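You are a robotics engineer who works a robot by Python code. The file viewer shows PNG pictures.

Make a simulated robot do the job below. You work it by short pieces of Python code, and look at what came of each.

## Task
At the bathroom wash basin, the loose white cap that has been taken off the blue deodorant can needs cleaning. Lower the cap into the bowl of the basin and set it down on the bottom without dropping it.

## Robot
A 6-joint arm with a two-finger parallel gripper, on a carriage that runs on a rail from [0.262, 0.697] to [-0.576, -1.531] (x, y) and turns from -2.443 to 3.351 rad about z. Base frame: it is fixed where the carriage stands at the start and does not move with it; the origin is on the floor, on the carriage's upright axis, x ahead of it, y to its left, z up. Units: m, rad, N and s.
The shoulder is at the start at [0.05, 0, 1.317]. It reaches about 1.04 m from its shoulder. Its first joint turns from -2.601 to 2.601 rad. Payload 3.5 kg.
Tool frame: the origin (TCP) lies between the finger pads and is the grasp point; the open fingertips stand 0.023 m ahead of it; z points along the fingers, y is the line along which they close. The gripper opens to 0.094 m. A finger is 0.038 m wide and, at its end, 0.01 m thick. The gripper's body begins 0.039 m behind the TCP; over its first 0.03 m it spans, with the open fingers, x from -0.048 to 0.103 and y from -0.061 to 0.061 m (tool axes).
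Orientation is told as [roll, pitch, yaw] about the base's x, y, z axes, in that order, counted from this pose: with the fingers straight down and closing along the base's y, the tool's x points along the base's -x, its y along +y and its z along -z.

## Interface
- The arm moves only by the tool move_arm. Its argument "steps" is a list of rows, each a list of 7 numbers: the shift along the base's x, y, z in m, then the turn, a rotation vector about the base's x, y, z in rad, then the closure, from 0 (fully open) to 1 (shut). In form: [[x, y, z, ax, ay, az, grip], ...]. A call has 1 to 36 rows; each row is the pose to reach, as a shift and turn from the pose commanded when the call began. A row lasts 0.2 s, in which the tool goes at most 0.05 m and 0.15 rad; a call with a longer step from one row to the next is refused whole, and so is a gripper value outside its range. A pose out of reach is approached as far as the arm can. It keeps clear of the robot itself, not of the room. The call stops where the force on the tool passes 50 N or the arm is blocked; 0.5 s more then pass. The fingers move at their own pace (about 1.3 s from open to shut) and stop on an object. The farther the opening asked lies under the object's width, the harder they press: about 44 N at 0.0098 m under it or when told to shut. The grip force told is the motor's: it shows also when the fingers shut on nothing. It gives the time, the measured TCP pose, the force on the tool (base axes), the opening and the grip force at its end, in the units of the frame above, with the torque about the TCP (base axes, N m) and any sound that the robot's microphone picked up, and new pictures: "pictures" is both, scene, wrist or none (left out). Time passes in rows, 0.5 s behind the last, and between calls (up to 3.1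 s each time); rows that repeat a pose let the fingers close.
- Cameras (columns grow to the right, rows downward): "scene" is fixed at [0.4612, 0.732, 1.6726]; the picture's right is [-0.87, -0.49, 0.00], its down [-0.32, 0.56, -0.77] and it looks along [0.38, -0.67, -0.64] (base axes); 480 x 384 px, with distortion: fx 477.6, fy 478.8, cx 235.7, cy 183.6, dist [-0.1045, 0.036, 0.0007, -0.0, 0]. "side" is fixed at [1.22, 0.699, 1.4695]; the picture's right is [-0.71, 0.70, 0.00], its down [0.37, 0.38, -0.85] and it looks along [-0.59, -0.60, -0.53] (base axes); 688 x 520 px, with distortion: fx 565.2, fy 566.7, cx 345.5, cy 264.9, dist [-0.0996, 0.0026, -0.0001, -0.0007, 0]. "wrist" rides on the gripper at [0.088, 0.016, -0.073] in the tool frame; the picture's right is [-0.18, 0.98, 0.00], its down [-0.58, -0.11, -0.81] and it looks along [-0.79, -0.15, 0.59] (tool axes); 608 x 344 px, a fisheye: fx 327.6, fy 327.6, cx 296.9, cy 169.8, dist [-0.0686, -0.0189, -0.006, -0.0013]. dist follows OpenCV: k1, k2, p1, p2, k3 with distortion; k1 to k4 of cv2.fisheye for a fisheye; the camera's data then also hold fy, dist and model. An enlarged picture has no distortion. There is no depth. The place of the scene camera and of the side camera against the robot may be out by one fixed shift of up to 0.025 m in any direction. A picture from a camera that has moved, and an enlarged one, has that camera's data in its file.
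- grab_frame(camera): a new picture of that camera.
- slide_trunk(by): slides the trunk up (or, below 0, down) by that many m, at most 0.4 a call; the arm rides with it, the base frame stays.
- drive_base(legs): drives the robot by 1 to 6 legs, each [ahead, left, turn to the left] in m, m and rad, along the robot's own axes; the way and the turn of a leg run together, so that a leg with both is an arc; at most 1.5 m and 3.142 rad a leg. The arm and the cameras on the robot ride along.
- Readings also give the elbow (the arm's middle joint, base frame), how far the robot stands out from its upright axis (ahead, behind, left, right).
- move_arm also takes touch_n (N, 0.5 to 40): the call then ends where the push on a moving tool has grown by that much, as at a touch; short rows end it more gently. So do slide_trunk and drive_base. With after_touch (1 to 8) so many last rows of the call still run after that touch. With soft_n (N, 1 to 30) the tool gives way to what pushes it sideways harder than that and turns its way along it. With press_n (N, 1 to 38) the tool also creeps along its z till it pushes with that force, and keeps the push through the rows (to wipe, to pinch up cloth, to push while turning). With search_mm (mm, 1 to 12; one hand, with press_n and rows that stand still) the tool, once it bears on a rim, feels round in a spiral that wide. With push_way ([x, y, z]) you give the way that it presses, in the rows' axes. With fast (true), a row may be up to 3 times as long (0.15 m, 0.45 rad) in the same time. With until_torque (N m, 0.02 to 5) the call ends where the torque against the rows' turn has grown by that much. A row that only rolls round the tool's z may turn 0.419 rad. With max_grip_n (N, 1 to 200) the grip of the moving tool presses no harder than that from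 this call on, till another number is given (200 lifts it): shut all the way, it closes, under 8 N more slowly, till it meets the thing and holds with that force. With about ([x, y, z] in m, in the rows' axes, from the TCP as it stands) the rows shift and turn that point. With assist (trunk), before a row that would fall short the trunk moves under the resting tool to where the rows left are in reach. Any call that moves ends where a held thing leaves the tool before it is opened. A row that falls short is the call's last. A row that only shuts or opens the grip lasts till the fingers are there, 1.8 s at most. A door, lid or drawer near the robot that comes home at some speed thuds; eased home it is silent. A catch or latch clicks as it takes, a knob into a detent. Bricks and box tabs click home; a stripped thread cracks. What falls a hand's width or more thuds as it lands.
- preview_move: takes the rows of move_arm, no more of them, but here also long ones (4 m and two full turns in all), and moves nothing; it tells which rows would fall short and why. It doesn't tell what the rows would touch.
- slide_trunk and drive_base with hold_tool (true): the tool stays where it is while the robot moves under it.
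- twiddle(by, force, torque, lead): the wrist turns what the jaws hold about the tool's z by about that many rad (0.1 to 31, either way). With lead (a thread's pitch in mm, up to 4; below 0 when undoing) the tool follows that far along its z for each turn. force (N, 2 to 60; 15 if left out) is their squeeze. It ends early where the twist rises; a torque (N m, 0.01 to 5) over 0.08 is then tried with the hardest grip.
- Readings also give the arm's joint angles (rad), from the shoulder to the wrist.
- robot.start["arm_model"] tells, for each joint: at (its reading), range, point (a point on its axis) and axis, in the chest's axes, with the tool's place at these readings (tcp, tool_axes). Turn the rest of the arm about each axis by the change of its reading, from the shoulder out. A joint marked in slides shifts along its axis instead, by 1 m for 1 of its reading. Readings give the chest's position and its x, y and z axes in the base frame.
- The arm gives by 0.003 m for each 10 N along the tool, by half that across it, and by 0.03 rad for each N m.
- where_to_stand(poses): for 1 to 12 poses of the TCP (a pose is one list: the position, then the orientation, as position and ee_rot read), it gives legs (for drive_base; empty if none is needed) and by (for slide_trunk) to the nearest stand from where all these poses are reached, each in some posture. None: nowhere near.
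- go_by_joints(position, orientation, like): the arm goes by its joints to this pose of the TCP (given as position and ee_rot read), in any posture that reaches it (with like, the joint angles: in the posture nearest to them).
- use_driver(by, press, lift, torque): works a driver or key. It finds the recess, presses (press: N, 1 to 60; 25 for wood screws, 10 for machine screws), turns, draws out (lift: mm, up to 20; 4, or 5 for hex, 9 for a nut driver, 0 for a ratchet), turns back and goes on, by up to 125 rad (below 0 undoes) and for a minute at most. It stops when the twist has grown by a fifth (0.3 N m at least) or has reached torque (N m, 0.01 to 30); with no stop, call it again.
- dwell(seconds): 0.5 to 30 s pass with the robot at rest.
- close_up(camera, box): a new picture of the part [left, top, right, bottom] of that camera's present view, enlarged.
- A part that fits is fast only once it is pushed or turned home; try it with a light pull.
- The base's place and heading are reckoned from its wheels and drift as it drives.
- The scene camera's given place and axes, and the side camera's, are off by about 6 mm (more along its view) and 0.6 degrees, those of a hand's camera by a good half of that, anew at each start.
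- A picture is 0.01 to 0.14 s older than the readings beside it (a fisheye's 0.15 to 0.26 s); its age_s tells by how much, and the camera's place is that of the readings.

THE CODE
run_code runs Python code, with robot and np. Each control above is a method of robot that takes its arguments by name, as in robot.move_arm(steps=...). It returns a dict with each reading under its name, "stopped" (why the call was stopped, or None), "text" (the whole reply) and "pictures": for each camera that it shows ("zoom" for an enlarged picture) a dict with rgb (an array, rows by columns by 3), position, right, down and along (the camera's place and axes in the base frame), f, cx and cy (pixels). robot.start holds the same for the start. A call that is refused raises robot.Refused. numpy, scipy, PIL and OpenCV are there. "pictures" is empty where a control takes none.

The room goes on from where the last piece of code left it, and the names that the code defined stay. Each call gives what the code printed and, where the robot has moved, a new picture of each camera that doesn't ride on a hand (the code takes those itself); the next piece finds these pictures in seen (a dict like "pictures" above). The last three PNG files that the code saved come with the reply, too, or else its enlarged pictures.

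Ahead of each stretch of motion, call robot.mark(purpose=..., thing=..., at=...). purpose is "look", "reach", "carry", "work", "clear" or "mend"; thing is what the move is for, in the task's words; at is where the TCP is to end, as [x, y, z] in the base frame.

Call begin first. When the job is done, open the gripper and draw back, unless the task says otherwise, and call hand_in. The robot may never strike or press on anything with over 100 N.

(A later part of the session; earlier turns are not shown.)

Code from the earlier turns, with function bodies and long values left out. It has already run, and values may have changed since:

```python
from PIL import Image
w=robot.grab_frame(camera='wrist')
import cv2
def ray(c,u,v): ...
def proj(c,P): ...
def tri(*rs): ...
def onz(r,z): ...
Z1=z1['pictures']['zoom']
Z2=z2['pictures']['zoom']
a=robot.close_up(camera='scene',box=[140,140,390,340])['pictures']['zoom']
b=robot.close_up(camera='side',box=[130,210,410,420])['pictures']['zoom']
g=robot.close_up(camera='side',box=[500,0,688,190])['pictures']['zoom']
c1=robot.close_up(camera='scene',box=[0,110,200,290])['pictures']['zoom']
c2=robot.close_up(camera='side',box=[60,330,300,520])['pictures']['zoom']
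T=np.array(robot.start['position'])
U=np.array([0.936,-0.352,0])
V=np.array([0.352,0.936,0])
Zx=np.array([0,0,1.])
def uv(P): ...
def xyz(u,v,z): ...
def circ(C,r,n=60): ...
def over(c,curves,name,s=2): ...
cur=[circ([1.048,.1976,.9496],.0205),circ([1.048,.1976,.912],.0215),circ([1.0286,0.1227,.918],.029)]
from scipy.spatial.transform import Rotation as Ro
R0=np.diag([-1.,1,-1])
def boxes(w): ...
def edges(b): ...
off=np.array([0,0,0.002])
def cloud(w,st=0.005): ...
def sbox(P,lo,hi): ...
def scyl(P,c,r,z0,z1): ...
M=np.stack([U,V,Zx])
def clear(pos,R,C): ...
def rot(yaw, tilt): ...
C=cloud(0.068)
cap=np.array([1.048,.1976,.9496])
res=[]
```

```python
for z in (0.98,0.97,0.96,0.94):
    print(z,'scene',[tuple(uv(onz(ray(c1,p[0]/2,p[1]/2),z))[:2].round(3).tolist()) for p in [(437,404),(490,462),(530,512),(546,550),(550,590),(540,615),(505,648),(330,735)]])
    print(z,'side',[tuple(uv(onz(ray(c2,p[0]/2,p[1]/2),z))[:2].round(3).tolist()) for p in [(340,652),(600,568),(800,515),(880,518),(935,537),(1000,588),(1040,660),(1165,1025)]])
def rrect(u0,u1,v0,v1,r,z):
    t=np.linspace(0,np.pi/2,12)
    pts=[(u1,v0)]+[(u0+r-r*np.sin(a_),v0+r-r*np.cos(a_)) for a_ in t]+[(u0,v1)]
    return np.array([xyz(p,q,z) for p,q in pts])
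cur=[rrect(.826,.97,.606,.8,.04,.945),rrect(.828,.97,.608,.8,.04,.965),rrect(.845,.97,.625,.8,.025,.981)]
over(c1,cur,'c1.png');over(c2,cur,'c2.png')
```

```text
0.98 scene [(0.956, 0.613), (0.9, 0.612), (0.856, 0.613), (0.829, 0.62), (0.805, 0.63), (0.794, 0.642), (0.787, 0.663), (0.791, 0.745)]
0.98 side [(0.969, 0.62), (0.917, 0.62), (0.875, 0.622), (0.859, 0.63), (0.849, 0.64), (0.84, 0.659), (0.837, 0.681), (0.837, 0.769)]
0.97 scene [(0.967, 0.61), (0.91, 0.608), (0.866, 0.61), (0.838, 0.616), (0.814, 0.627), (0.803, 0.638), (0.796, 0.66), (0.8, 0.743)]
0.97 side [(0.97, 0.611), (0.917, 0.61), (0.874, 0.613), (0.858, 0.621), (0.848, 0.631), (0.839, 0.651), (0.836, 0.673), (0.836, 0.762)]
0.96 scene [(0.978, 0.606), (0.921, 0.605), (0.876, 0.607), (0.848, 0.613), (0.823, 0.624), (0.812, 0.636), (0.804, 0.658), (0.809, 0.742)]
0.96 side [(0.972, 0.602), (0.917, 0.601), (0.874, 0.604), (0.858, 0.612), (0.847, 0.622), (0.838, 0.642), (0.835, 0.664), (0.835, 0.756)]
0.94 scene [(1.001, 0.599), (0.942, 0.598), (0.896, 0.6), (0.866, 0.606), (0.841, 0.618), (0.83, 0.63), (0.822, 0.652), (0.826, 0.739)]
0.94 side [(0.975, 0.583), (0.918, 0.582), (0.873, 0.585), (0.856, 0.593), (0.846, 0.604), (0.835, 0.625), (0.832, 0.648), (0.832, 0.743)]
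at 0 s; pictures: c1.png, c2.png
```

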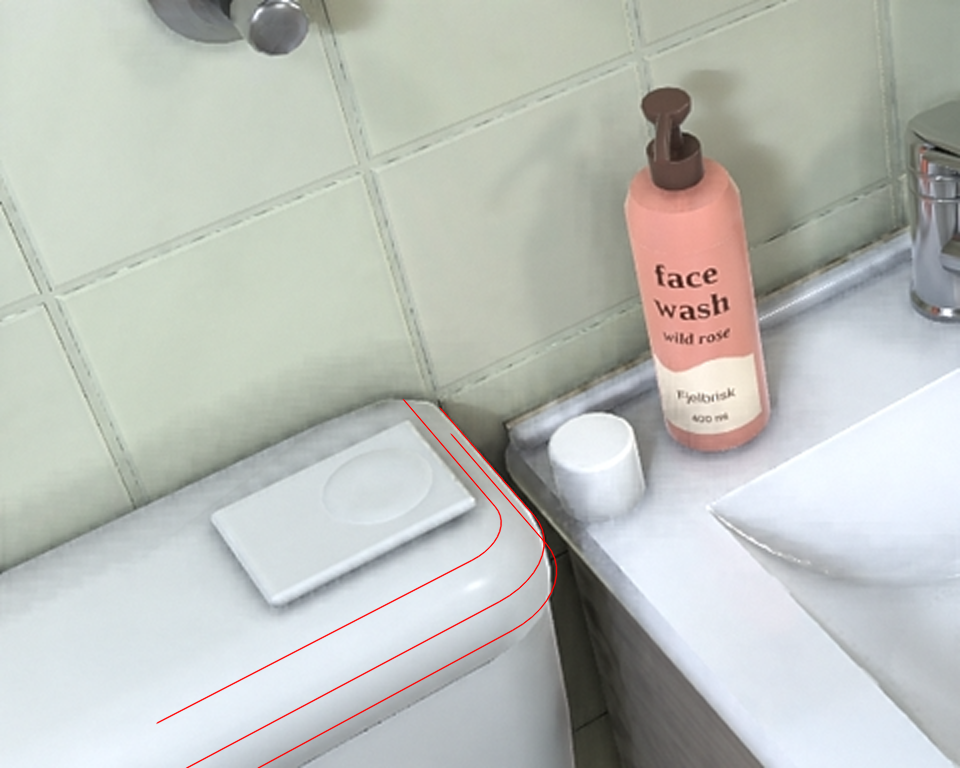

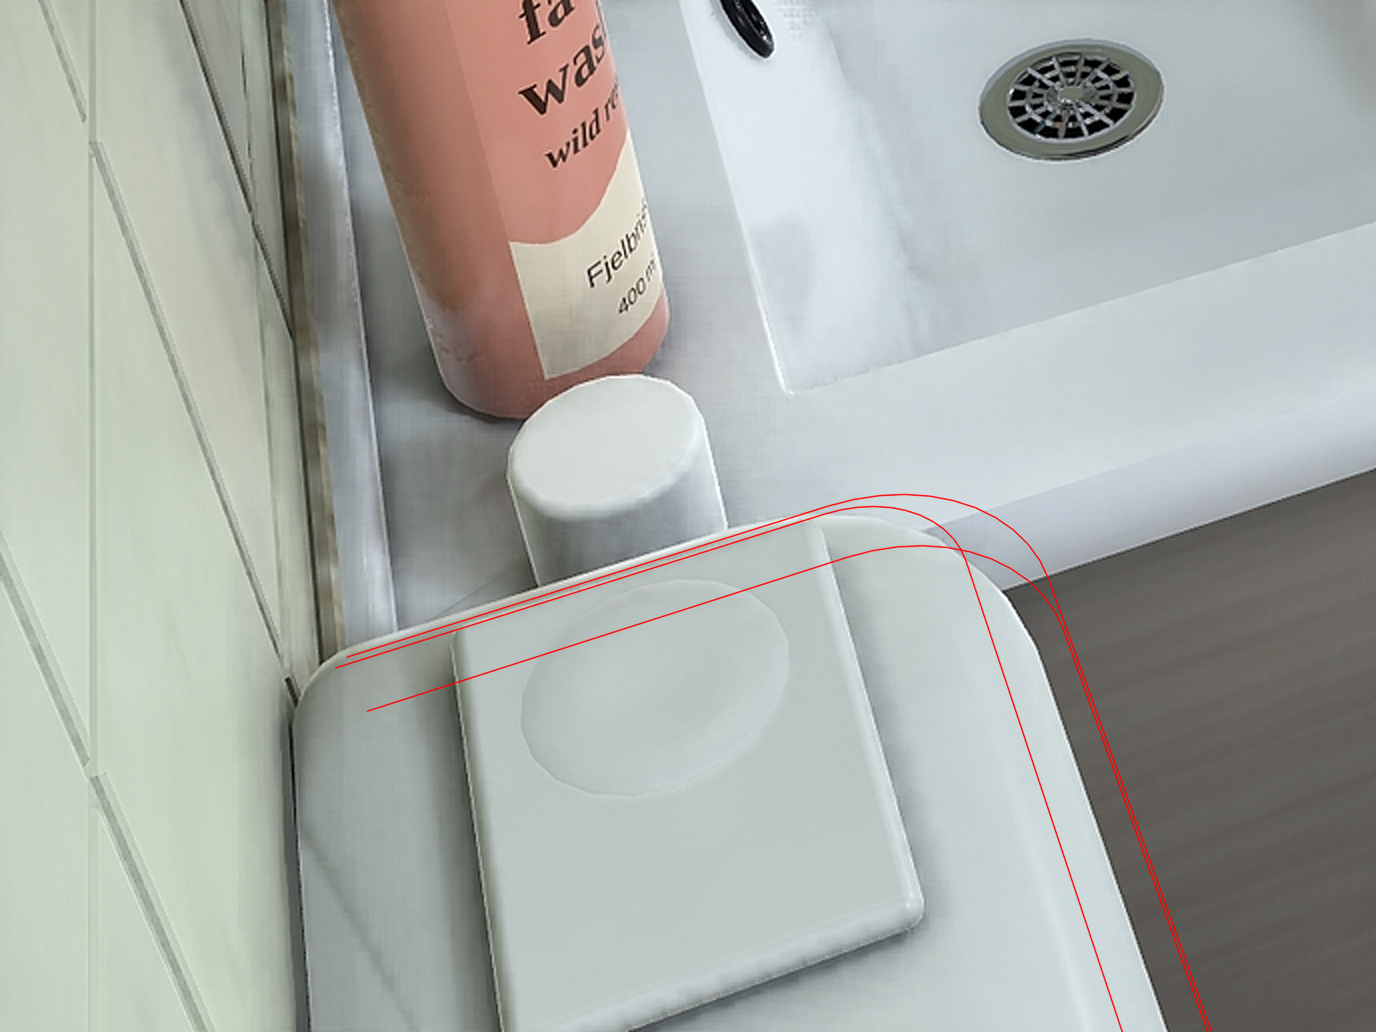

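```python
def boxes(w):
    B=[]
    for s in (1,-1):
        for (x,t,z0,z1) in [(0.015,0.010,0.0,0.023),(0.019,0.012,-0.028,0.0),(0.02,0.014,-0.05,-0.028)]:
            ys=sorted([s*w/2,s*(w/2+t)]);B.append(((-x,x),ys,(z0,z1)))
    B+=[((-0.022,0.022),(-0.05,0.05),(-0.06,-0.039)),((-0.028,0.028),(-0.051,0.051),(-0.098,-0.06)),((-0.048,-0.02),(-0.018,0.018),(-0.09,-0.048)),((-0.038,0.038),(-0.038,0.038),(-0.14,-0.098))]
    return B
def cloud2(w):
    P=cloud(w)
    r=np.array([-0.18,0.98,0]);d=np.array([-0.58,-0.11,-0.81]);al=np.array([-0.79,-0.15,0.59])
    G=np.array([[0.088,0.016,-0.073]+i*r+j*d+k*al for i in np.linspace(-.014,.014,5) for j in np.linspace(-.013,.013,5) for k in np.linspace(-.026,0,5)])
    return np.vstack([P,G])
def scist(P):
    q=np.stack([.829+.045-P[:,0],.604+.045-P[:,1]],1)
    h=np.linalg.norm(np.maximum(q,0),axis=1)+np.minimum(q.max(1),0)-.045
    q=np.stack([h+.018,P[:,2]-.982+.018],1)
    return np.linalg.norm(np.maximum(q,0),axis=1)+np.minimum(q.max(1),0)-.018
def clear(pos,R,C):
    P=(pos+C@R.T)@M.T
    return dict(wall=(0.982-P[:,0]).min(),bottle=min(scyl(P,[.9196,.4769],.03,.9,1.08).min(),scyl(P,[.9196,.4769],.015,.9,1.13).min(),scyl(P,[.893,.49],.012,1.11,1.13).min()),
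      cist=min(scist(P).min(),sbox(P,[.87,.63,.5],[.947,.735,.99]).min()),valve=sbox(P,[.92,.607,1.2],[1,.68,1.36]).min(),shelf=sbox(P,[.865,0,1.285],[1,.585,1.31]).min(),counter=sbox(P,[.5,0,.8],[1,.585,.912]).min())
C=cloud2(0.066)
res=[]
for yd in range(-180,180,5):
    for td in range(-60,46,5):
        R=rot(-0.36+np.radians(yd),np.radians(td)).as_matrix()@R0
        pos=np.array([cap[0],cap[1],0.937])-R[:,2]*0.010
        c=clear(pos,R,C);cc=c.pop('counter')
        if cc>0.004: res.append((min(c.values()),yd,td,{k:round(float(v),3) for k,v in c.items()},round(cc,3)))
res.sort(key=lambda r:-r[0])
for r in res[:25]: print(round(r[0],4),*r[1:])
```

```text
0.0079 65 -5 {'wall': 0.009, 'bottle': 0.008, 'cist': 0.011, 'valve': 0.036, 'shelf': 0.111} 0.011
0.0053 70 -5 {'wall': 0.01, 'bottle': 0.005, 'cist': 0.011, 'valve': 0.035, 'shelf': 0.111} 0.011
0.0049 60 -5 {'wall': 0.007, 'bottle': 0.005, 'cist': 0.008, 'valve': 0.035, 'shelf': 0.111} 0.011
0.0046 -85 5 {'wall': 0.016, 'bottle': 0.005, 'cist': 0.011, 'valve': 0.035, 'shelf': 0.111} 0.011
0.0045 -80 5 {'wall': 0.017, 'bottle': 0.004, 'cist': 0.011, 'valve': 0.035, 'shelf': 0.111} 0.011
0.0043 70 -10 {'wall': 0.004, 'bottle': 0.005, 'cist': 0.005, 'valve': 0.031, 'shelf': 0.113} 0.01
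0.0042 -90 5 {'wall': 0.015, 'bottle': 0.004, 'cist': 0.011, 'valve': 0.035, 'shelf': 0.111} 0.011
0.0037 -75 5 {'wall': 0.016, 'bottle': 0.004, 'cist': 0.011, 'valve': 0.035, 'shelf': 0.111} 0.011
0.0032 -95 5 {'wall': 0.013, 'bottle': 0.003, 'cist': 0.011, 'valve': 0.035, 'shelf': 0.111} 0.011
0.0031 -50 5 {'wall': 0.018, 'bottle': 0.003, 'cist': 0.004, 'valve': 0.038, 'shelf': 0.111} 0.011
0.0026 -45 5 {'wall': 0.019, 'bottle': 0.004, 'cist': 0.003, 'valve': 0.039, 'shelf': 0.111} 0.011
0.0025 55 -5 {'wall': 0.006, 'bottle': 0.003, 'cist': 0.006, 'valve': 0.035, 'shelf': 0.111} 0.011
0.0024 -175 -45 {'wall': 0.047, 'bottle': 0.002, 'cist': 0.004, 'valve': 0.128, 'shelf': 0.178} 0.005
0.0024 -175 -55 {'wall': 0.048, 'bottle': 0.002, 'cist': 0.004, 'valve': 0.131, 'shelf': 0.2} 0.005
0.0024 -175 -60 {'wall': 0.048, 'bottle': 0.002, 'cist': 0.004, 'valve': 0.134, 'shelf': 0.201} 0.006
0.0024 -175 -50 {'wall': 0.047, 'bottle': 0.002, 'cist': 0.004, 'valve': 0.13, 'shelf': 0.193} 0.005
0.0024 -70 5 {'wall': 0.015, 'bottle': 0.002, 'cist': 0.011, 'valve': 0.036, 'shelf': 0.111} 0.011
0.0023 65 -10 {'wall': 0.002, 'bottle': 0.011, 'cist': 0.005, 'valve': 0.032, 'shelf': 0.113} 0.01
0.0022 -170 -60 {'wall': 0.045, 'bottle': 0.002, 'cist': 0.005, 'valve': 0.135, 'shelf': 0.201} 0.006
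0.0022 -170 -55 {'wall': 0.044, 'bottle': 0.002, 'cist': 0.004, 'valve': 0.131, 'shelf': 0.2} 0.005
0.0022 -170 -50 {'wall': 0.044, 'bottle': 0.002, 'cist': 0.004, 'valve': 0.13, 'shelf': 0.193} 0.005
0.002 -55 10 {'wall': 0.02, 'bottle': 0.006, 'cist': 0.002, 'valve': 0.036, 'shelf': 0.113} 0.01
0.0018 -175 -40 {'wall': 0.036, 'bottle': 0.002, 'cist': 0.004, 'valve': 0.127, 'shelf': 0.164} 0.005
0.0018 5 40 {'wall': 0.047, 'bottle': 0.002, 'cist': 0.004, 'valve': 0.131, 'shelf': 0.164} 0.005
0.0018 -60 10 {'wall': 0.019, 'bottle': 0.006, 'cist': 0.002, 'valve': 0.035, 'shelf': 0.113} 0.01
at 0 s; pictures: none, as the robot has not moved
```

```python
for yd in (-90,-85,-80):
  for td in (5,7,9):
    for ox in (0.004,0.006):
        R=rot(-0.36+np.radians(yd),np.radians(td)).as_matrix()@R0
        pos=np.array([cap[0],cap[1],0.939])-R[:,2]*0.012+R[:,0]*ox
        print(yd,td,ox,uv(pos),{k:round(float(v),3) for k,v in clear(pos,R,C).items()})
Rg=rot(-0.36+np.radians(-85),np.radians(7))
Rm=Rg.as_matrix()@R0
pg=np.array([cap[0],cap[1],0.939])-Rm[:,2]*0.012+Rm[:,0]*0.005
eg=Rg.as_euler('xyz');print(pg,eg)
pp=xyz(0.685,0.31,0.85)
r=robot.where_to_stand(poses=[list(pg)+list(eg),list(pp)+list(eg)]);print(r['text'])
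r=robot.preview_move(steps=[[0.2,-0.1,0,0,0,0,0],[0.2,-0.1,-0.03,0,0,0,0],[0.2,-0.1,-0.06,0,0,0,0],[0.2,-0.1,-0.1,0,0,0,0],[0.2,-0.1,-0.2,0,0,0,0]]);print(r['text'])
wz=robot.close_up(camera='wrist',box=[380,0,608,344])['pictures']['zoom']
Image.fromarray(w['pictures']['wrist']['rgb']).rotate(180).resize((1216,688),Image.LANCZOS).save('w.png')
```

```text
-90 5 0.004 [0.9114 0.5589 0.9506] {'wall': 0.015, 'bottle': 0.008, 'cist': 0.014, 'valve': 0.03, 'shelf': 0.107, 'counter': 0.014}
-90 5 0.006 [0.9114 0.5609 0.9504] {'wall': 0.015, 'bottle': 0.01, 'cist': 0.014, 'valve': 0.029, 'shelf': 0.107, 'counter': 0.014}
-90 7 0.004 [0.9114 0.5593 0.9504] {'wall': 0.015, 'bottle': 0.011, 'cist': 0.01, 'valve': 0.029, 'shelf': 0.108, 'counter': 0.014}
-90 7 0.006 [0.9114 0.5613 0.9502] {'wall': 0.015, 'bottle': 0.013, 'cist': 0.01, 'valve': 0.028, 'shelf': 0.108, 'counter': 0.014}
-90 9 0.004 [0.9114 0.5597 0.9502] {'wall': 0.015, 'bottle': 0.013, 'cist': 0.007, 'valve': 0.028, 'shelf': 0.109, 'counter': 0.013}
-90 9 0.006 [0.9114 0.5617 0.9499] {'wall': 0.015, 'bottle': 0.015, 'cist': 0.006, 'valve': 0.027, 'shelf': 0.109, 'counter': 0.013}
-85 5 0.004 [0.9109 0.5589 0.9506] {'wall': 0.016, 'bottle': 0.009, 'cist': 0.014, 'valve': 0.03, 'shelf': 0.107, 'counter': 0.014}
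-85 5 0.006 [0.9108 0.5608 0.9504] {'wall': 0.017, 'bottle': 0.011, 'cist': 0.014, 'valve': 0.029, 'shelf': 0.107, 'counter': 0.014}
-85 7 0.004 [0.9109 0.5593 0.9504] {'wall': 0.017, 'bottle': 0.011, 'cist': 0.01, 'valve': 0.028, 'shelf': 0.108, 'counter': 0.014}
-85 7 0.006 [0.9107 0.5612 0.9502] {'wall': 0.017, 'bottle': 0.013, 'cist': 0.01, 'valve': 0.028, 'shelf': 0.108, 'counter': 0.014}
-85 9 0.004 [0.9109 0.5597 0.9502] {'wall': 0.018, 'bottle': 0.013, 'cist': 0.007, 'valve': 0.028, 'shelf': 0.109, 'counter': 0.013}
-85 9 0.006 [0.9107 0.5616 0.9499] {'wall': 0.018, 'bottle': 0.015, 'cist': 0.006, 'valve': 0.028, 'shelf': 0.109, 'counter': 0.013}
-80 5 0.004 [0.9105 0.5588 0.9506] {'wall': 0.017, 'bottle': 0.009, 'cist': 0.014, 'valve': 0.03, 'shelf': 0.107, 'counter': 0.014}
-80 5 0.006 [0.9102 0.5608 0.9504] {'wall': 0.018, 'bottle': 0.011, 'cist': 0.014, 'valve': 0.03, 'shelf': 0.107, 'counter': 0.014}
-80 7 0.004 [0.9104 0.5592 0.9504] {'wall': 0.018, 'bottle': 0.011, 'cist': 0.01, 'valve': 0.028, 'shelf': 0.108, 'counter': 0.014}
-80 7 0.006 [0.9101 0.5612 0.9502] {'wall': 0.018, 'bottle': 0.013, 'cist': 0.01, 'valve': 0.028, 'shelf': 0.108, 'counter': 0.014}
-80 9 0.004 [0.9104 0.5596 0.9502] {'wall': 0.018, 'bottle': 0.013, 'cist': 0.007, 'valve': 0.028, 'shelf': 0.109, 'counter': 0.013}
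-80 9 0.006 [0.91   0.5615 0.9499] {'wall': 0.019, 'bottle': 0.015, 'cist': 0.006, 'valve': 0.028, 'shelf': 0.109, 'counter': 0.013}
[1.04973071 0.20378768 0.95030121] [ 0.         -0.12217305 -1.84352986]
legs: None
by: None
would fall short: row 2, 3, 4, 5 (row 2: the arm can't take that pose from this posture; short by 0.031 m and 0.0 rad; the last pose is in reach with the trunk moved by -0.2 m; with assist the robot looks for a place from which the rows are in reach)
at 0 s; pictures: scene, side, w.png
```

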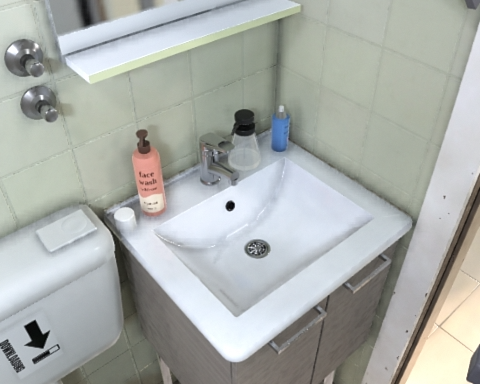

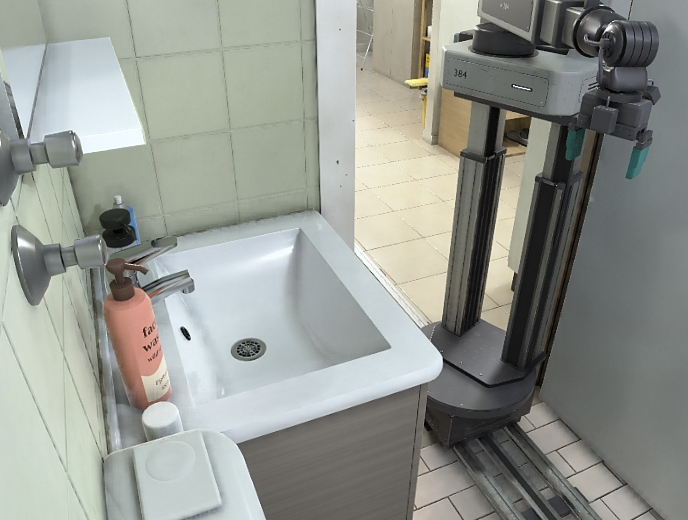

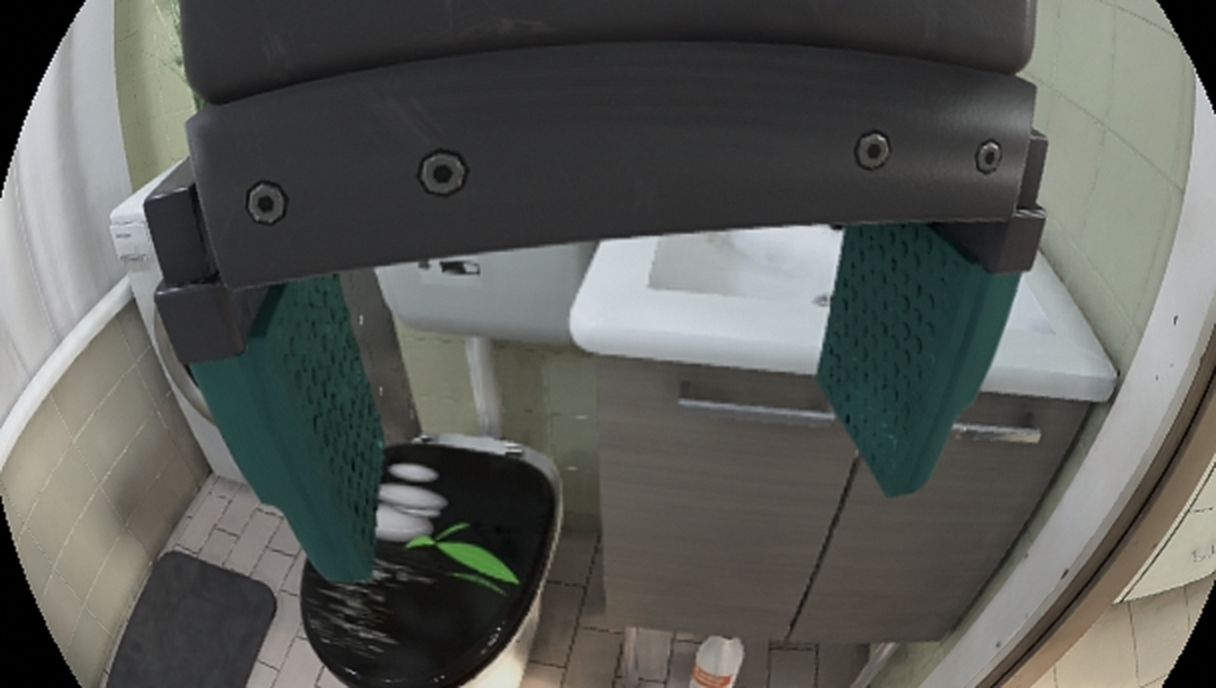

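```python
Rg=rot(-0.36+np.radians(-83),np.radians(6))
Rm=Rg.as_matrix()@R0
pg=np.array([cap[0],cap[1],0.939])-Rm[:,2]*0.012+Rm[:,0]*0.005
eg=Rg.as_euler('xyz');print(pg,eg,uv(pg))
pp=xyz(0.685,0.31,pg[2])
r=robot.where_to_stand(poses=[list(map(float,list(pg+0.012*U)+list(eg))),list(map(float,list(pp)+list(eg)))]);print(r['text'])
```

```text
[1.04946702 0.20365168 0.95041162] [ 0.         -0.10471976 -1.80862328] [0.9106 0.56   0.9504]
legs: None
by: None
at 0 s; pictures: scene, side
```

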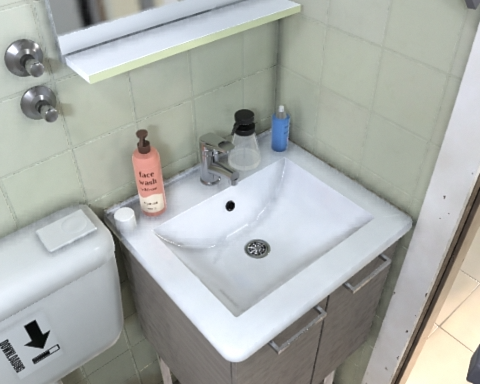

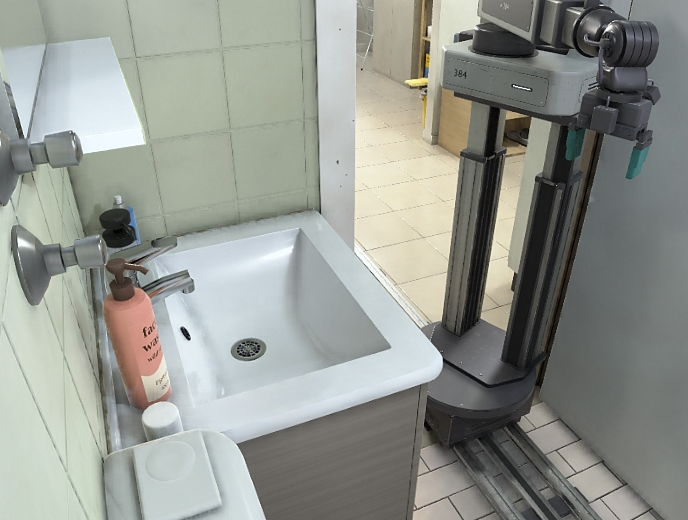

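```python
rv=Rg.as_rotvec()
for vb in (0.3,0.35,0.4,0.45,0.5,0.55):
    tgt=pg-vb*V; d=tgt-T; d[2]=0.172*(1-np.cos(np.radians(6)))
    print(vb,robot.preview_move(steps=[list(map(float,list(d)+list(rv)+[0.3]))])['text'])
for du in (0.01,0.02,0.03):
    tgt=pg-0.5*V+du*U; d=tgt-T; d[2]=0.001
    print(du,robot.preview_move(steps=[list(map(float,list(d)+list(rv)+[0.3]))])['text'])
print(robot.where_to_stand(poses=[[1.0495,0.2037,1.1456]+list(map(float,eg))])['text'])
```

```text
0.3 would fall short: row 1 (row 1: joint 2, 3 at its end (1 is at the shoulder); short by 0.037 m and 0.087 rad; no clear posture reaches the last pose from here; with assist the robot looks for a place from which the rows are in reach)
0.35 would fall short: row 1 (row 1: joint 2, 3 at its end (1 is at the shoulder); short by 0.025 m and 0.052 rad; no clear posture reaches the last pose from here; with assist the robot looks for a place from which the rows are in reach)
0.4 would fall short: row 1 (row 1: joint 2 at its end (1 is at the shoulder); short by 0.026 m and 0.052 rad; no clear posture reaches the last pose from here; with assist the robot looks for a place from which the rows are in reach)
0.45 would fall short: row 1 (row 1: the arm can't take that pose from this posture; short by 0.073 m and 0.157 rad; no clear posture reaches the last pose from here; with assist the robot looks for a place from which the rows are in reach)
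0.5 would fall short: row 1 (row 1: the arm can't take that pose from this posture; short by 0.075 m and 0.157 rad; no clear posture reaches the last pose from here; with assist the robot looks for a place from which the rows are in reach)
0.55 would fall short: row 1 (row 1: the arm can't take that pose from this posture; short by 0.121 m and 0.262 rad; another posture of the arm reaches the last pose; with assist the robot looks for a place from which the rows are in reach)
0.01 would fall short: row 1 (row 1: the arm can't take that pose from this posture; short by 0.118 m and 0.262 rad; no clear posture reaches the last pose from here; with assist the robot looks for a place from which the rows are in reach)
0.02 would fall short: row 1 (row 1: the arm can't take that pose from this posture; short by 0.12 m and 0.262 rad; no clear posture reaches the last pose from here; with assist the robot looks for a place from which the rows are in reach)
0.03 would fall short: row 1 (row 1: the arm can't take that pose from this posture; short by 0.121 m and 0.262 rad; no clear posture reaches the last pose from here; with assist the robot looks for a place from which the rows are in reach)
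legs: None
by: None
at 0 s; pictures: scene, side
```

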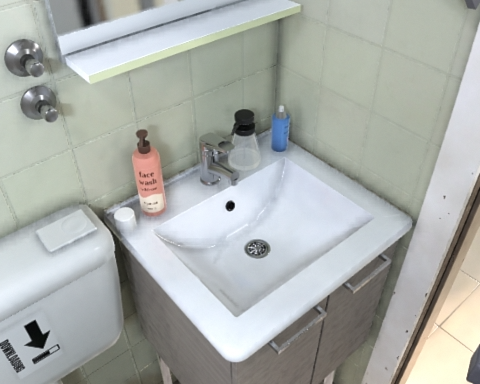

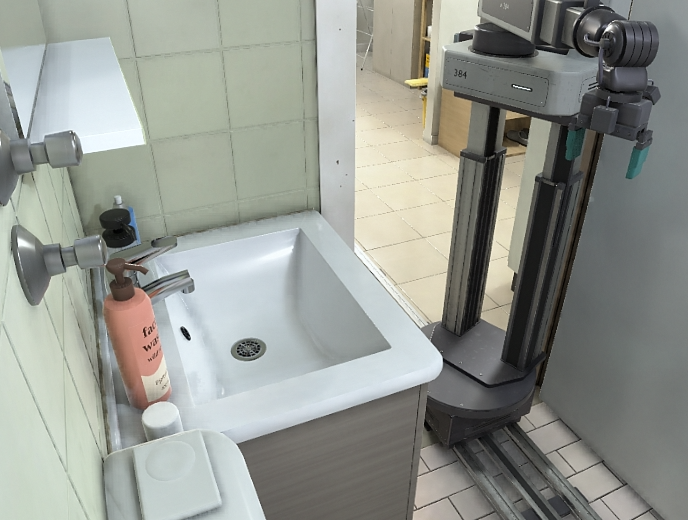

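```python
sh=np.array([0.05,0,0])
for hd in (0.925,0.4,-0.2):
  for L in (0.80,0.84,0.86,0.87,0.88,0.888):
    tgt=sh+L*np.array([np.cos(hd),np.sin(hd),0]);d=tgt-T;d[2]=0
    print(hd,L,robot.preview_move(steps=[list(map(float,list(d)+[0,0,0,0.3]))])['text'][:230])
```

```text
0.925 0.8 every row is in reach
0.925 0.84 every row is in reach
0.925 0.86 every row is in reach
0.925 0.87 every row is in reach
0.925 0.88 would fall short: row 1 (row 1: joint 2, 3 at its end (1 is at the shoulder); short by 0.007 m and 0.0 rad; no clear posture reaches the last pose from here; with assist the robot looks for a place from which the rows are in reach
0.925 0.888 would fall short: row 1 (row 1: joint 2, 3 at its end (1 is at the shoulder); short by 0.014 m and 0.0 rad; no clear posture reaches the last pose from here; with assist the robot looks for a place from which the rows are in reach
0.4 0.8 every row is in reach
0.4 0.84 every row is in reach
0.4 0.86 every row is in reach
0.4 0.87 every row is in reach
0.4 0.88 would fall short: row 1 (row 1: joint 2, 3 at its end (1 is at the shoulder); short by 0.008 m and 0.0 rad; no clear posture reaches the last pose from here; with assist the robot looks for a place from which the rows are in reach
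0.4 0.888 would fall short: row 1 (row 1: joint 2, 3 at its end (1 is at the shoulder); short by 0.017 m and 0.0 rad; no clear posture reaches the last pose from here; with assist the robot looks for a place from which the rows are in reach
-0.2 0.8 every row is in reach
-0.2 0.84 would fall short: row 1 (row 1: the arm can't take that pose from this posture; short by 0.025 m and 0.0 rad; another posture of the arm reaches the last pose; with assist the robot looks for a place from which the rows are in rea
-0.2 0.86 would fall short: row 1 (row 1: the arm is stretched; short by 0.025 m and 0.0 rad; another posture of the arm reaches the last pose; with assist the robot looks for a place from which the rows are in reach)
-0.2 0.87 would fall short: row 1 (row 1: the arm is stretched; short by 0.025 m and 0.0 rad; no clear posture reaches the last pose from here; with assist the robot looks for a place from which the rows are in reach)
-0.2 0.88 would fall short: row 1 (row 1: the arm is stretched; short by 0.071 m and 0.0 rad; no clear posture reaches the last pose from here; with assist the robot looks for a place from which the rows are in reach)
-0.2 0.888 would fall short: row 1 (row 1: the arm is stretched; short by 0.072 m and 0.0 rad; no clear posture reaches the last pose from here; with assist the robot looks for a place from which the rows are in reach)
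at 0 s; pictures: scene, side
```

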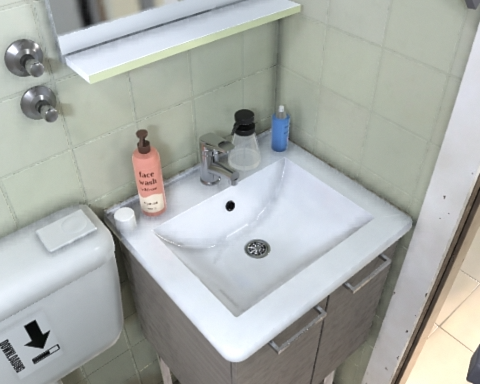

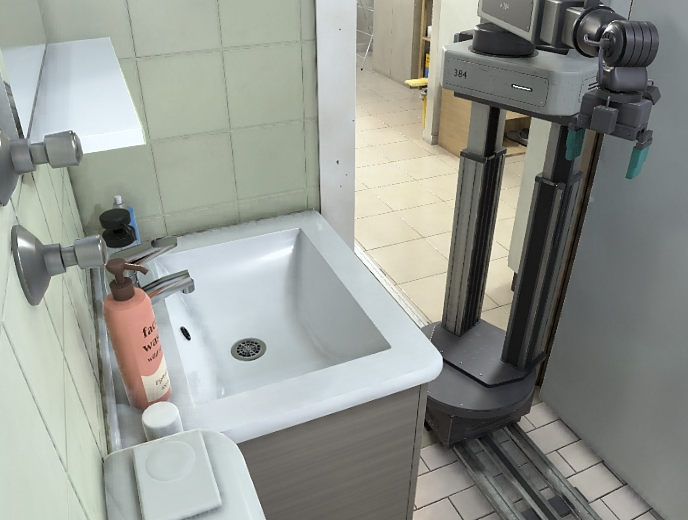

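```python
def lin(d,rv,n,g): return [list(map(float,list(d*k/n)+list(rv*k/n)+[g])) for k in range(1,n+1)]
for hd in (-0.2,-0.6,-1.2):
  for L in (0.82,0.84,0.86,0.87):
    mid=sh+0.6*np.array([np.cos(0.2),np.sin(0.2),0])-T;mid[2]=0
    m2=sh+0.6*np.array([np.cos(hd),np.sin(hd),0])-T;m2[2]=0
    tgt=sh+L*np.array([np.cos(hd),np.sin(hd),0]);d=tgt-T;d[2]=0
    print(hd,L,robot.preview_move(steps=[list(map(float,list(x)+[0,0,0,0.3])) for x in (mid,m2,d)])['text'][:200])
for vb in (0.45,0.5,0.55):
    tgt=pg-vb*V; d=tgt-T; d[2]=0.001
    print(vb,robot.preview_move(steps=lin(d,rv,30,0.3))['text'])
```

```text
-0.2 0.82 would fall short: row 3 (row 3: the arm can't take that pose from this posture; short by 0.099 m and 0.0 rad; another posture of the arm reaches the last pose; with assist the robot looks for a place 
-0.2 0.84 would fall short: row 3 (row 3: the arm can't take that pose from this posture; short by 0.121 m and 0.0 rad; another posture of the arm reaches the last pose; with assist the robot looks for a place 
-0.2 0.86 would fall short: row 3 (row 3: the arm can't take that pose from this posture; short by 0.141 m and 0.0 rad; another posture of the arm reaches the last pose; with assist the robot looks for a place 
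-0.2 0.87 would fall short: row 3 (row 3: the arm can't take that pose from this posture; short by 0.147 m and 0.0 rad; no clear posture reaches the last pose from here; with assist the robot looks for a place 
-0.6 0.82 would fall short: row 2 (row 2: the arm can't take that pose from this posture; short by 0.117 m and 0.0 rad; another posture of the arm reaches the last pose; with assist the robot looks for a place 
-0.6 0.84 would fall short: row 2 (row 2: the arm can't take that pose from this posture; short by 0.117 m and 0.0 rad; another posture of the arm reaches the last pose; with assist the robot looks for a place 
-0.6 0.86 would fall short: row 2 (row 2: the arm can't take that pose from this posture; short by 0.117 m and 0.0 rad; another posture of the arm reaches the last pose; with assist the robot looks for a place 
-0.6 0.87 would fall short: row 2 (row 2: the arm can't take that pose from this posture; short by 0.117 m and 0.0 rad; no clear posture reaches the last pose from here; with assist the robot looks for a place 
-1.2 0.82 would fall short: row 2, 3 (row 2: the arm can't take that pose from this posture; short by 0.41 m and 0.0 rad; another posture of the arm reaches the last pose; with assist the robot looks for a plac
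-1.2 0.84 would fall short: row 2, 3 (row 2: the arm can't take that pose from this posture; short by 0.41 m and 0.0 rad; another posture of the arm reaches the last pose; with assist the robot looks for a plac
-1.2 0.86 would fall short: row 2, 3 (row 2: the arm can't take that pose from this posture; short by 0.41 m and 0.0 rad; another posture of the arm reaches the last pose; with assist the robot looks for a plac
-1.2 0.87 would fall short: row 2, 3 (row 2: the arm can't take that pose from this posture; short by 0.41 m and 0.0 rad; no clear posture reaches the last pose from here; with assist the robot looks for a plac
0.45 every row is in reach
0.5 every row is in reach
0.55 every row is in reach
at 0 s; pictures: scene, side
```

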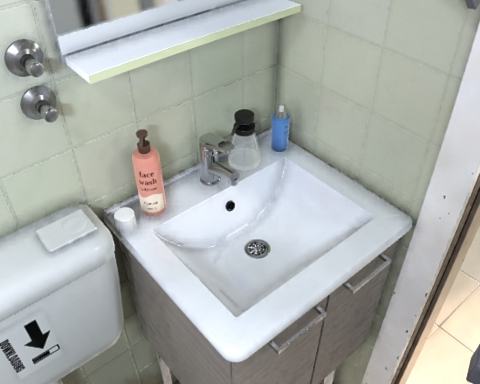

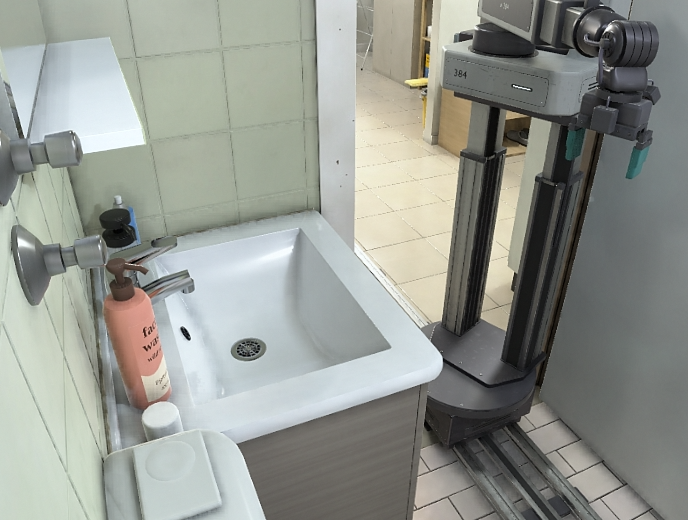

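```python
W=w['pictures']['wrist']
print('wrist check',proj(W,[[0.7166,0.2824,0.9121],[0.805,0.0241,0.8054]]),'seen (282.3,199.3),(196,193.7)')
vb=0.53;th=-0.36
leg=Ro.from_euler('z',-th/2).apply(vb*V)/np.sinc(th/2/np.pi)
end=Ro.from_euler('z',th).apply(T)+vb*V
robot.mark(purpose='reach',thing='white cap',at=[float(x) for x in pg])
r=robot.drive_base(legs=[[float(leg[0]),float(leg[1]),th]]);print(r['text'],end)
if not r['stopped']:
    r=robot.slide_trunk(by=-0.157);print(r['text'])
```

```text
wrist check [[277.21282555 190.81267663]
 [181.81366085 182.38634834]] seen (282.3,199.3),(196,193.7)
time: 3.2
position: [0.6468, 0.7338, 1.1442]
ee_rot: [-0.001, 0.001, -0.367]
ft_force: [0.2, 0.7, 0.0]
moment: [-0.01, -0.01, 0.04]
width: 0.0942
grasp_force: 0.1
joint angles: [-0.925, 0.0, 0.047, 0.038, 0.0, -1.571, 0.925]
elbow: [0.5629, 0.6819, 1.315]
trunk travel left (down, up): [-0.842, 0.128]
robot x, y, heading: [0.1883, 0.496, -0.366]
stands out: [0.394, 0.219, 0.448, 2.376]
chest position: [0.1862, 0.4948, 1.3174]
chest axes: [[0.9327, -0.3607, 0.0], [0.3607, 0.9327, 0.0005], [-0.0002, -0.0004, 1.0]] [0.64376393 0.73877645 1.1447    ]
time: 5.5
position: [0.646, 0.7341, 0.9888]
ee_rot: [-0.001, 0.001, -0.367]
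ft_force: [0.8, 0.0, -0.3]
moment: [0.0, 0.01, 0.0]
width: 0.0942
grasp_force: 0.0
joint angles: [-0.925, 0.0, 0.047, 0.038, 0.0, -1.571, 0.925]
elbow: [0.5608, 0.6812, 1.1614]
trunk travel left (down, up): [-0.685, 0.285]
robot x, y, heading: [0.1885, 0.4964, -0.366]
stands out: [0.394, 0.219, 0.449, 2.377]
chest position: [0.1868, 0.4964, 1.1608]
chest axes: [[0.9327, -0.3608, 0.0], [0.3608, 0.9327, 0.0001], [0.0, 0.0, 1.0]]
at 6 s; pictures: scene, side
```

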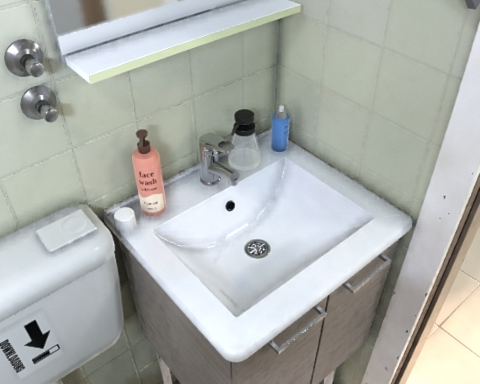

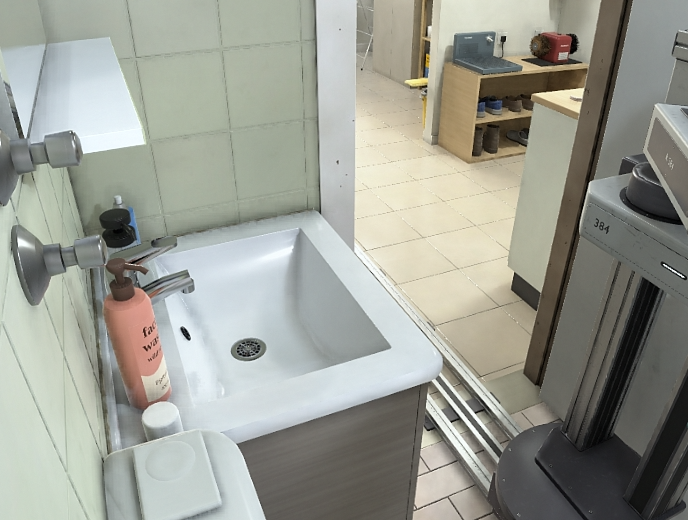

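```python
print(proj(W,[[0.9003,-0.0111,0.874]]))
def ease(t): return t*t*(3-2*t)
def bez(P,t):
    P=[np.array(p,float) for p in P]
    while len(P)>1: P=[(1-t)*p+t*q for p,q in zip(P,P[1:])]
    return P[0]
def zoff(R): return 0.172*(1+(R.as_matrix()@R0)[2,2])
def path(P,Ra,Rb,g0,g1,n):
    rv=(Rb*Ra.inv()).as_rotvec();rows=[]
    for k in range(1,n+1):
        t=ease(k/n);d=bez(P,t)-P[0];Rk=Ro.from_rotvec(rv*t)
        d[2]=zoff(Rk*Ra)-zoff(Ra)
        rows.append(list(map(float,list(d)+list(rv*t)+[g0+(g1-g0)*t])))
    return rows
p0=np.array(r['position']);Ra=Ro.from_euler('xyz',r['ee_rot'])
Rg=rot(-0.36+np.radians(-78),np.radians(6.5))
p1=xyz(0.815,0.570,p0[2])
rows=path([p0,xyz(0.62,0.585,p0[2]),p1],Ra,Rg,0,0.277,22)
print(robot.preview_move(steps=rows)['text'])
robot.mark(purpose='reach',thing='white cap',at=[float(x) for x in p1])
r=robot.move_arm(steps=rows,pictures='wrist');print(r['text'],p1,Rg.as_euler('xyz'))
W1=r['pictures']['wrist']
Image.fromarray(W1['rgb']).resize((1216,688),Image.LANCZOS).save('w.png')
```

```text
[[182.3476083  227.02346444]]
every row is in reach
time: 10.4
position: [0.9626, 0.245, 0.9887]
ee_rot: [0.0, -0.113, -1.726]
ft_force: [0.1, -0.6, 0.0]
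moment: [-0.02, -0.01, 0.0]
width: 0.067
grasp_force: 0.2
joint angles: [-0.086, 0.0, 0.185, 0.176, -0.112, -1.557, 1.445]
elbow: [0.871, 0.2908, 1.1574]
joints allow a turn about the tool's z of: [1.571, -4.363]
trunk travel left (down, up): [-0.685, 0.285]
robot x, y, heading: [0.1885, 0.4965, -0.366]
stands out: [0.866, 0.219, 0.425, 2.377]
chest position: [0.1864, 0.4965, 1.1603]
chest axes: [[0.9327, -0.3608, 0.0], [0.3608, 0.9327, 0.0], [0.0, 0.0, 1.0]] [0.96348 0.24664 0.9888 ] [ 1.11022302e-16 -1.13446401e-01 -1.72135682e+00]
at 10 s; pictures: scene, side, w.png
```

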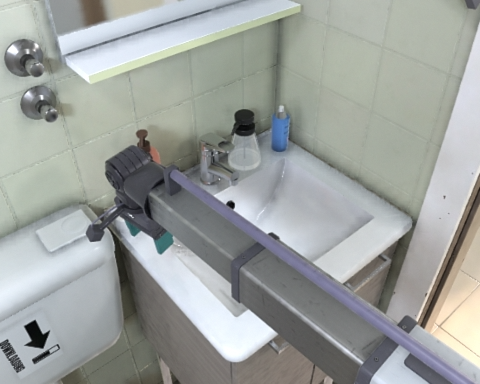

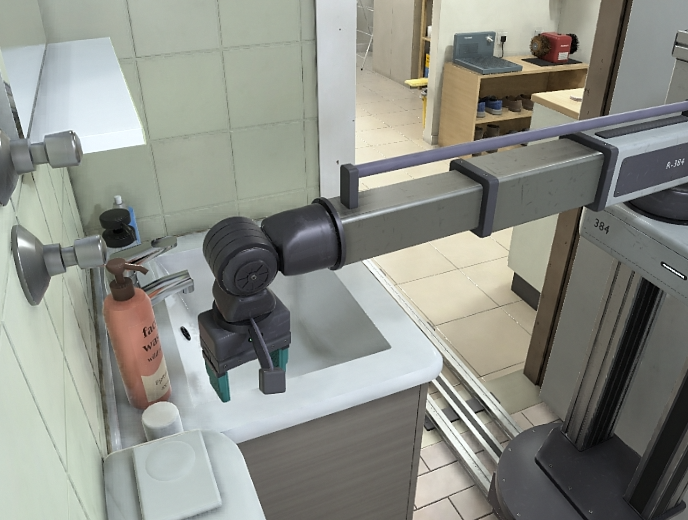

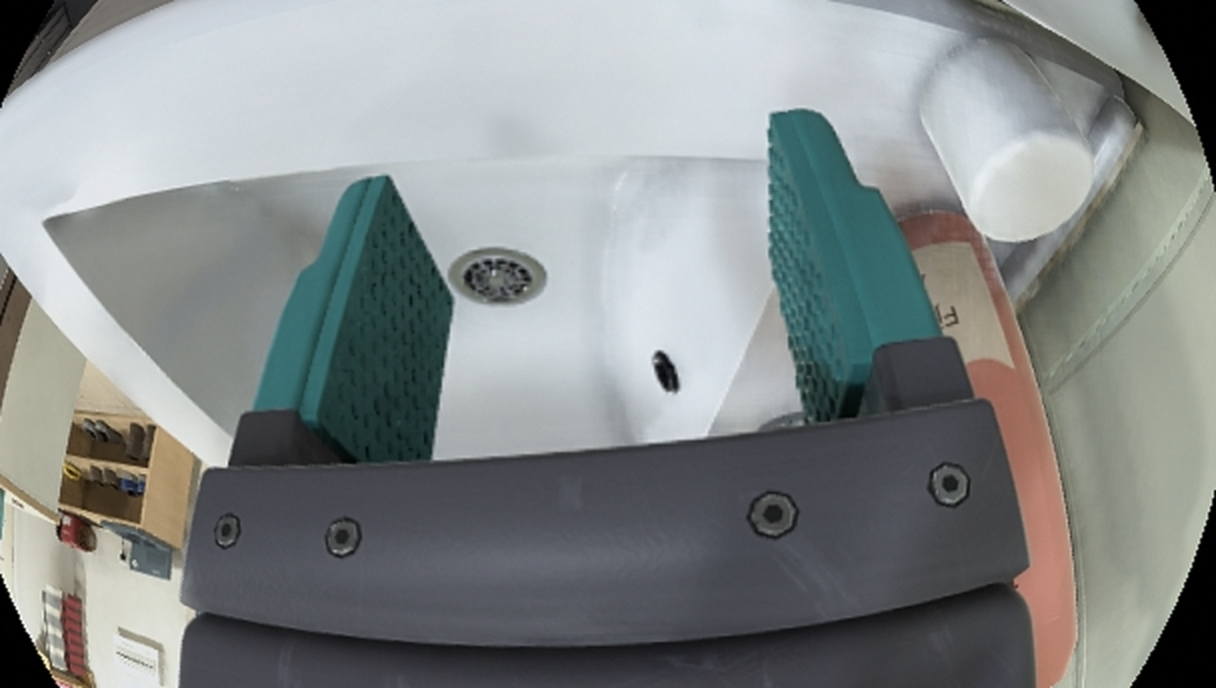

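```python
from scipy.optimize import least_squares
W1=robot.grab_frame(camera='wrist')['pictures']['wrist']
Pw=np.array([[1.048,.1976,.9496],xyz(0.7444,0.3056,0.8047),[0.9003,-0.0111,0.874],[0.7166,0.2824,0.9121],xyz(0.9802,0.5713,0.9253)])
px=(np.array([[1033,188],[497,275],[666,371],[43,222],[1142,124]])+0.5)/2-0.5
f=least_squares(lambda s:(proj(W1,Pw+s)-px).ravel(),np.zeros(3));print(uv(f.x),f.fun.round(1))
shift=f.x
over(W1,[circ(cap+shift,.0205),circ([1.048,.1976,.912]+shift,.0225),circ([1.0286,0.1227,.918]+shift,.029)],'w.png')
h1=robot.close_up(camera='scene',box=[75,135,225,265])['pictures']['zoom']
h2=robot.close_up(camera='side',box=[130,280,330,440])['pictures']['zoom']
pc=np.array(r['position']);Rc=Ro.from_euler('xyz',r['ee_rot']).as_matrix()@R0
cur=[pc-shift+e@Rc.T for b_ in boxes(0.067) for e in edges(b_)]
over(h1,cur,'h1.png',3);over(h2,cur,'h2.png')
```

```text
[0.0168 0.0193 0.0051] [-0.1 -1.3  0.1  1.3 -0.2  0.6 -0.4 -1.7 -0.2  2.1]
at 10 s; pictures: w.png, h1.png, h2.png
```

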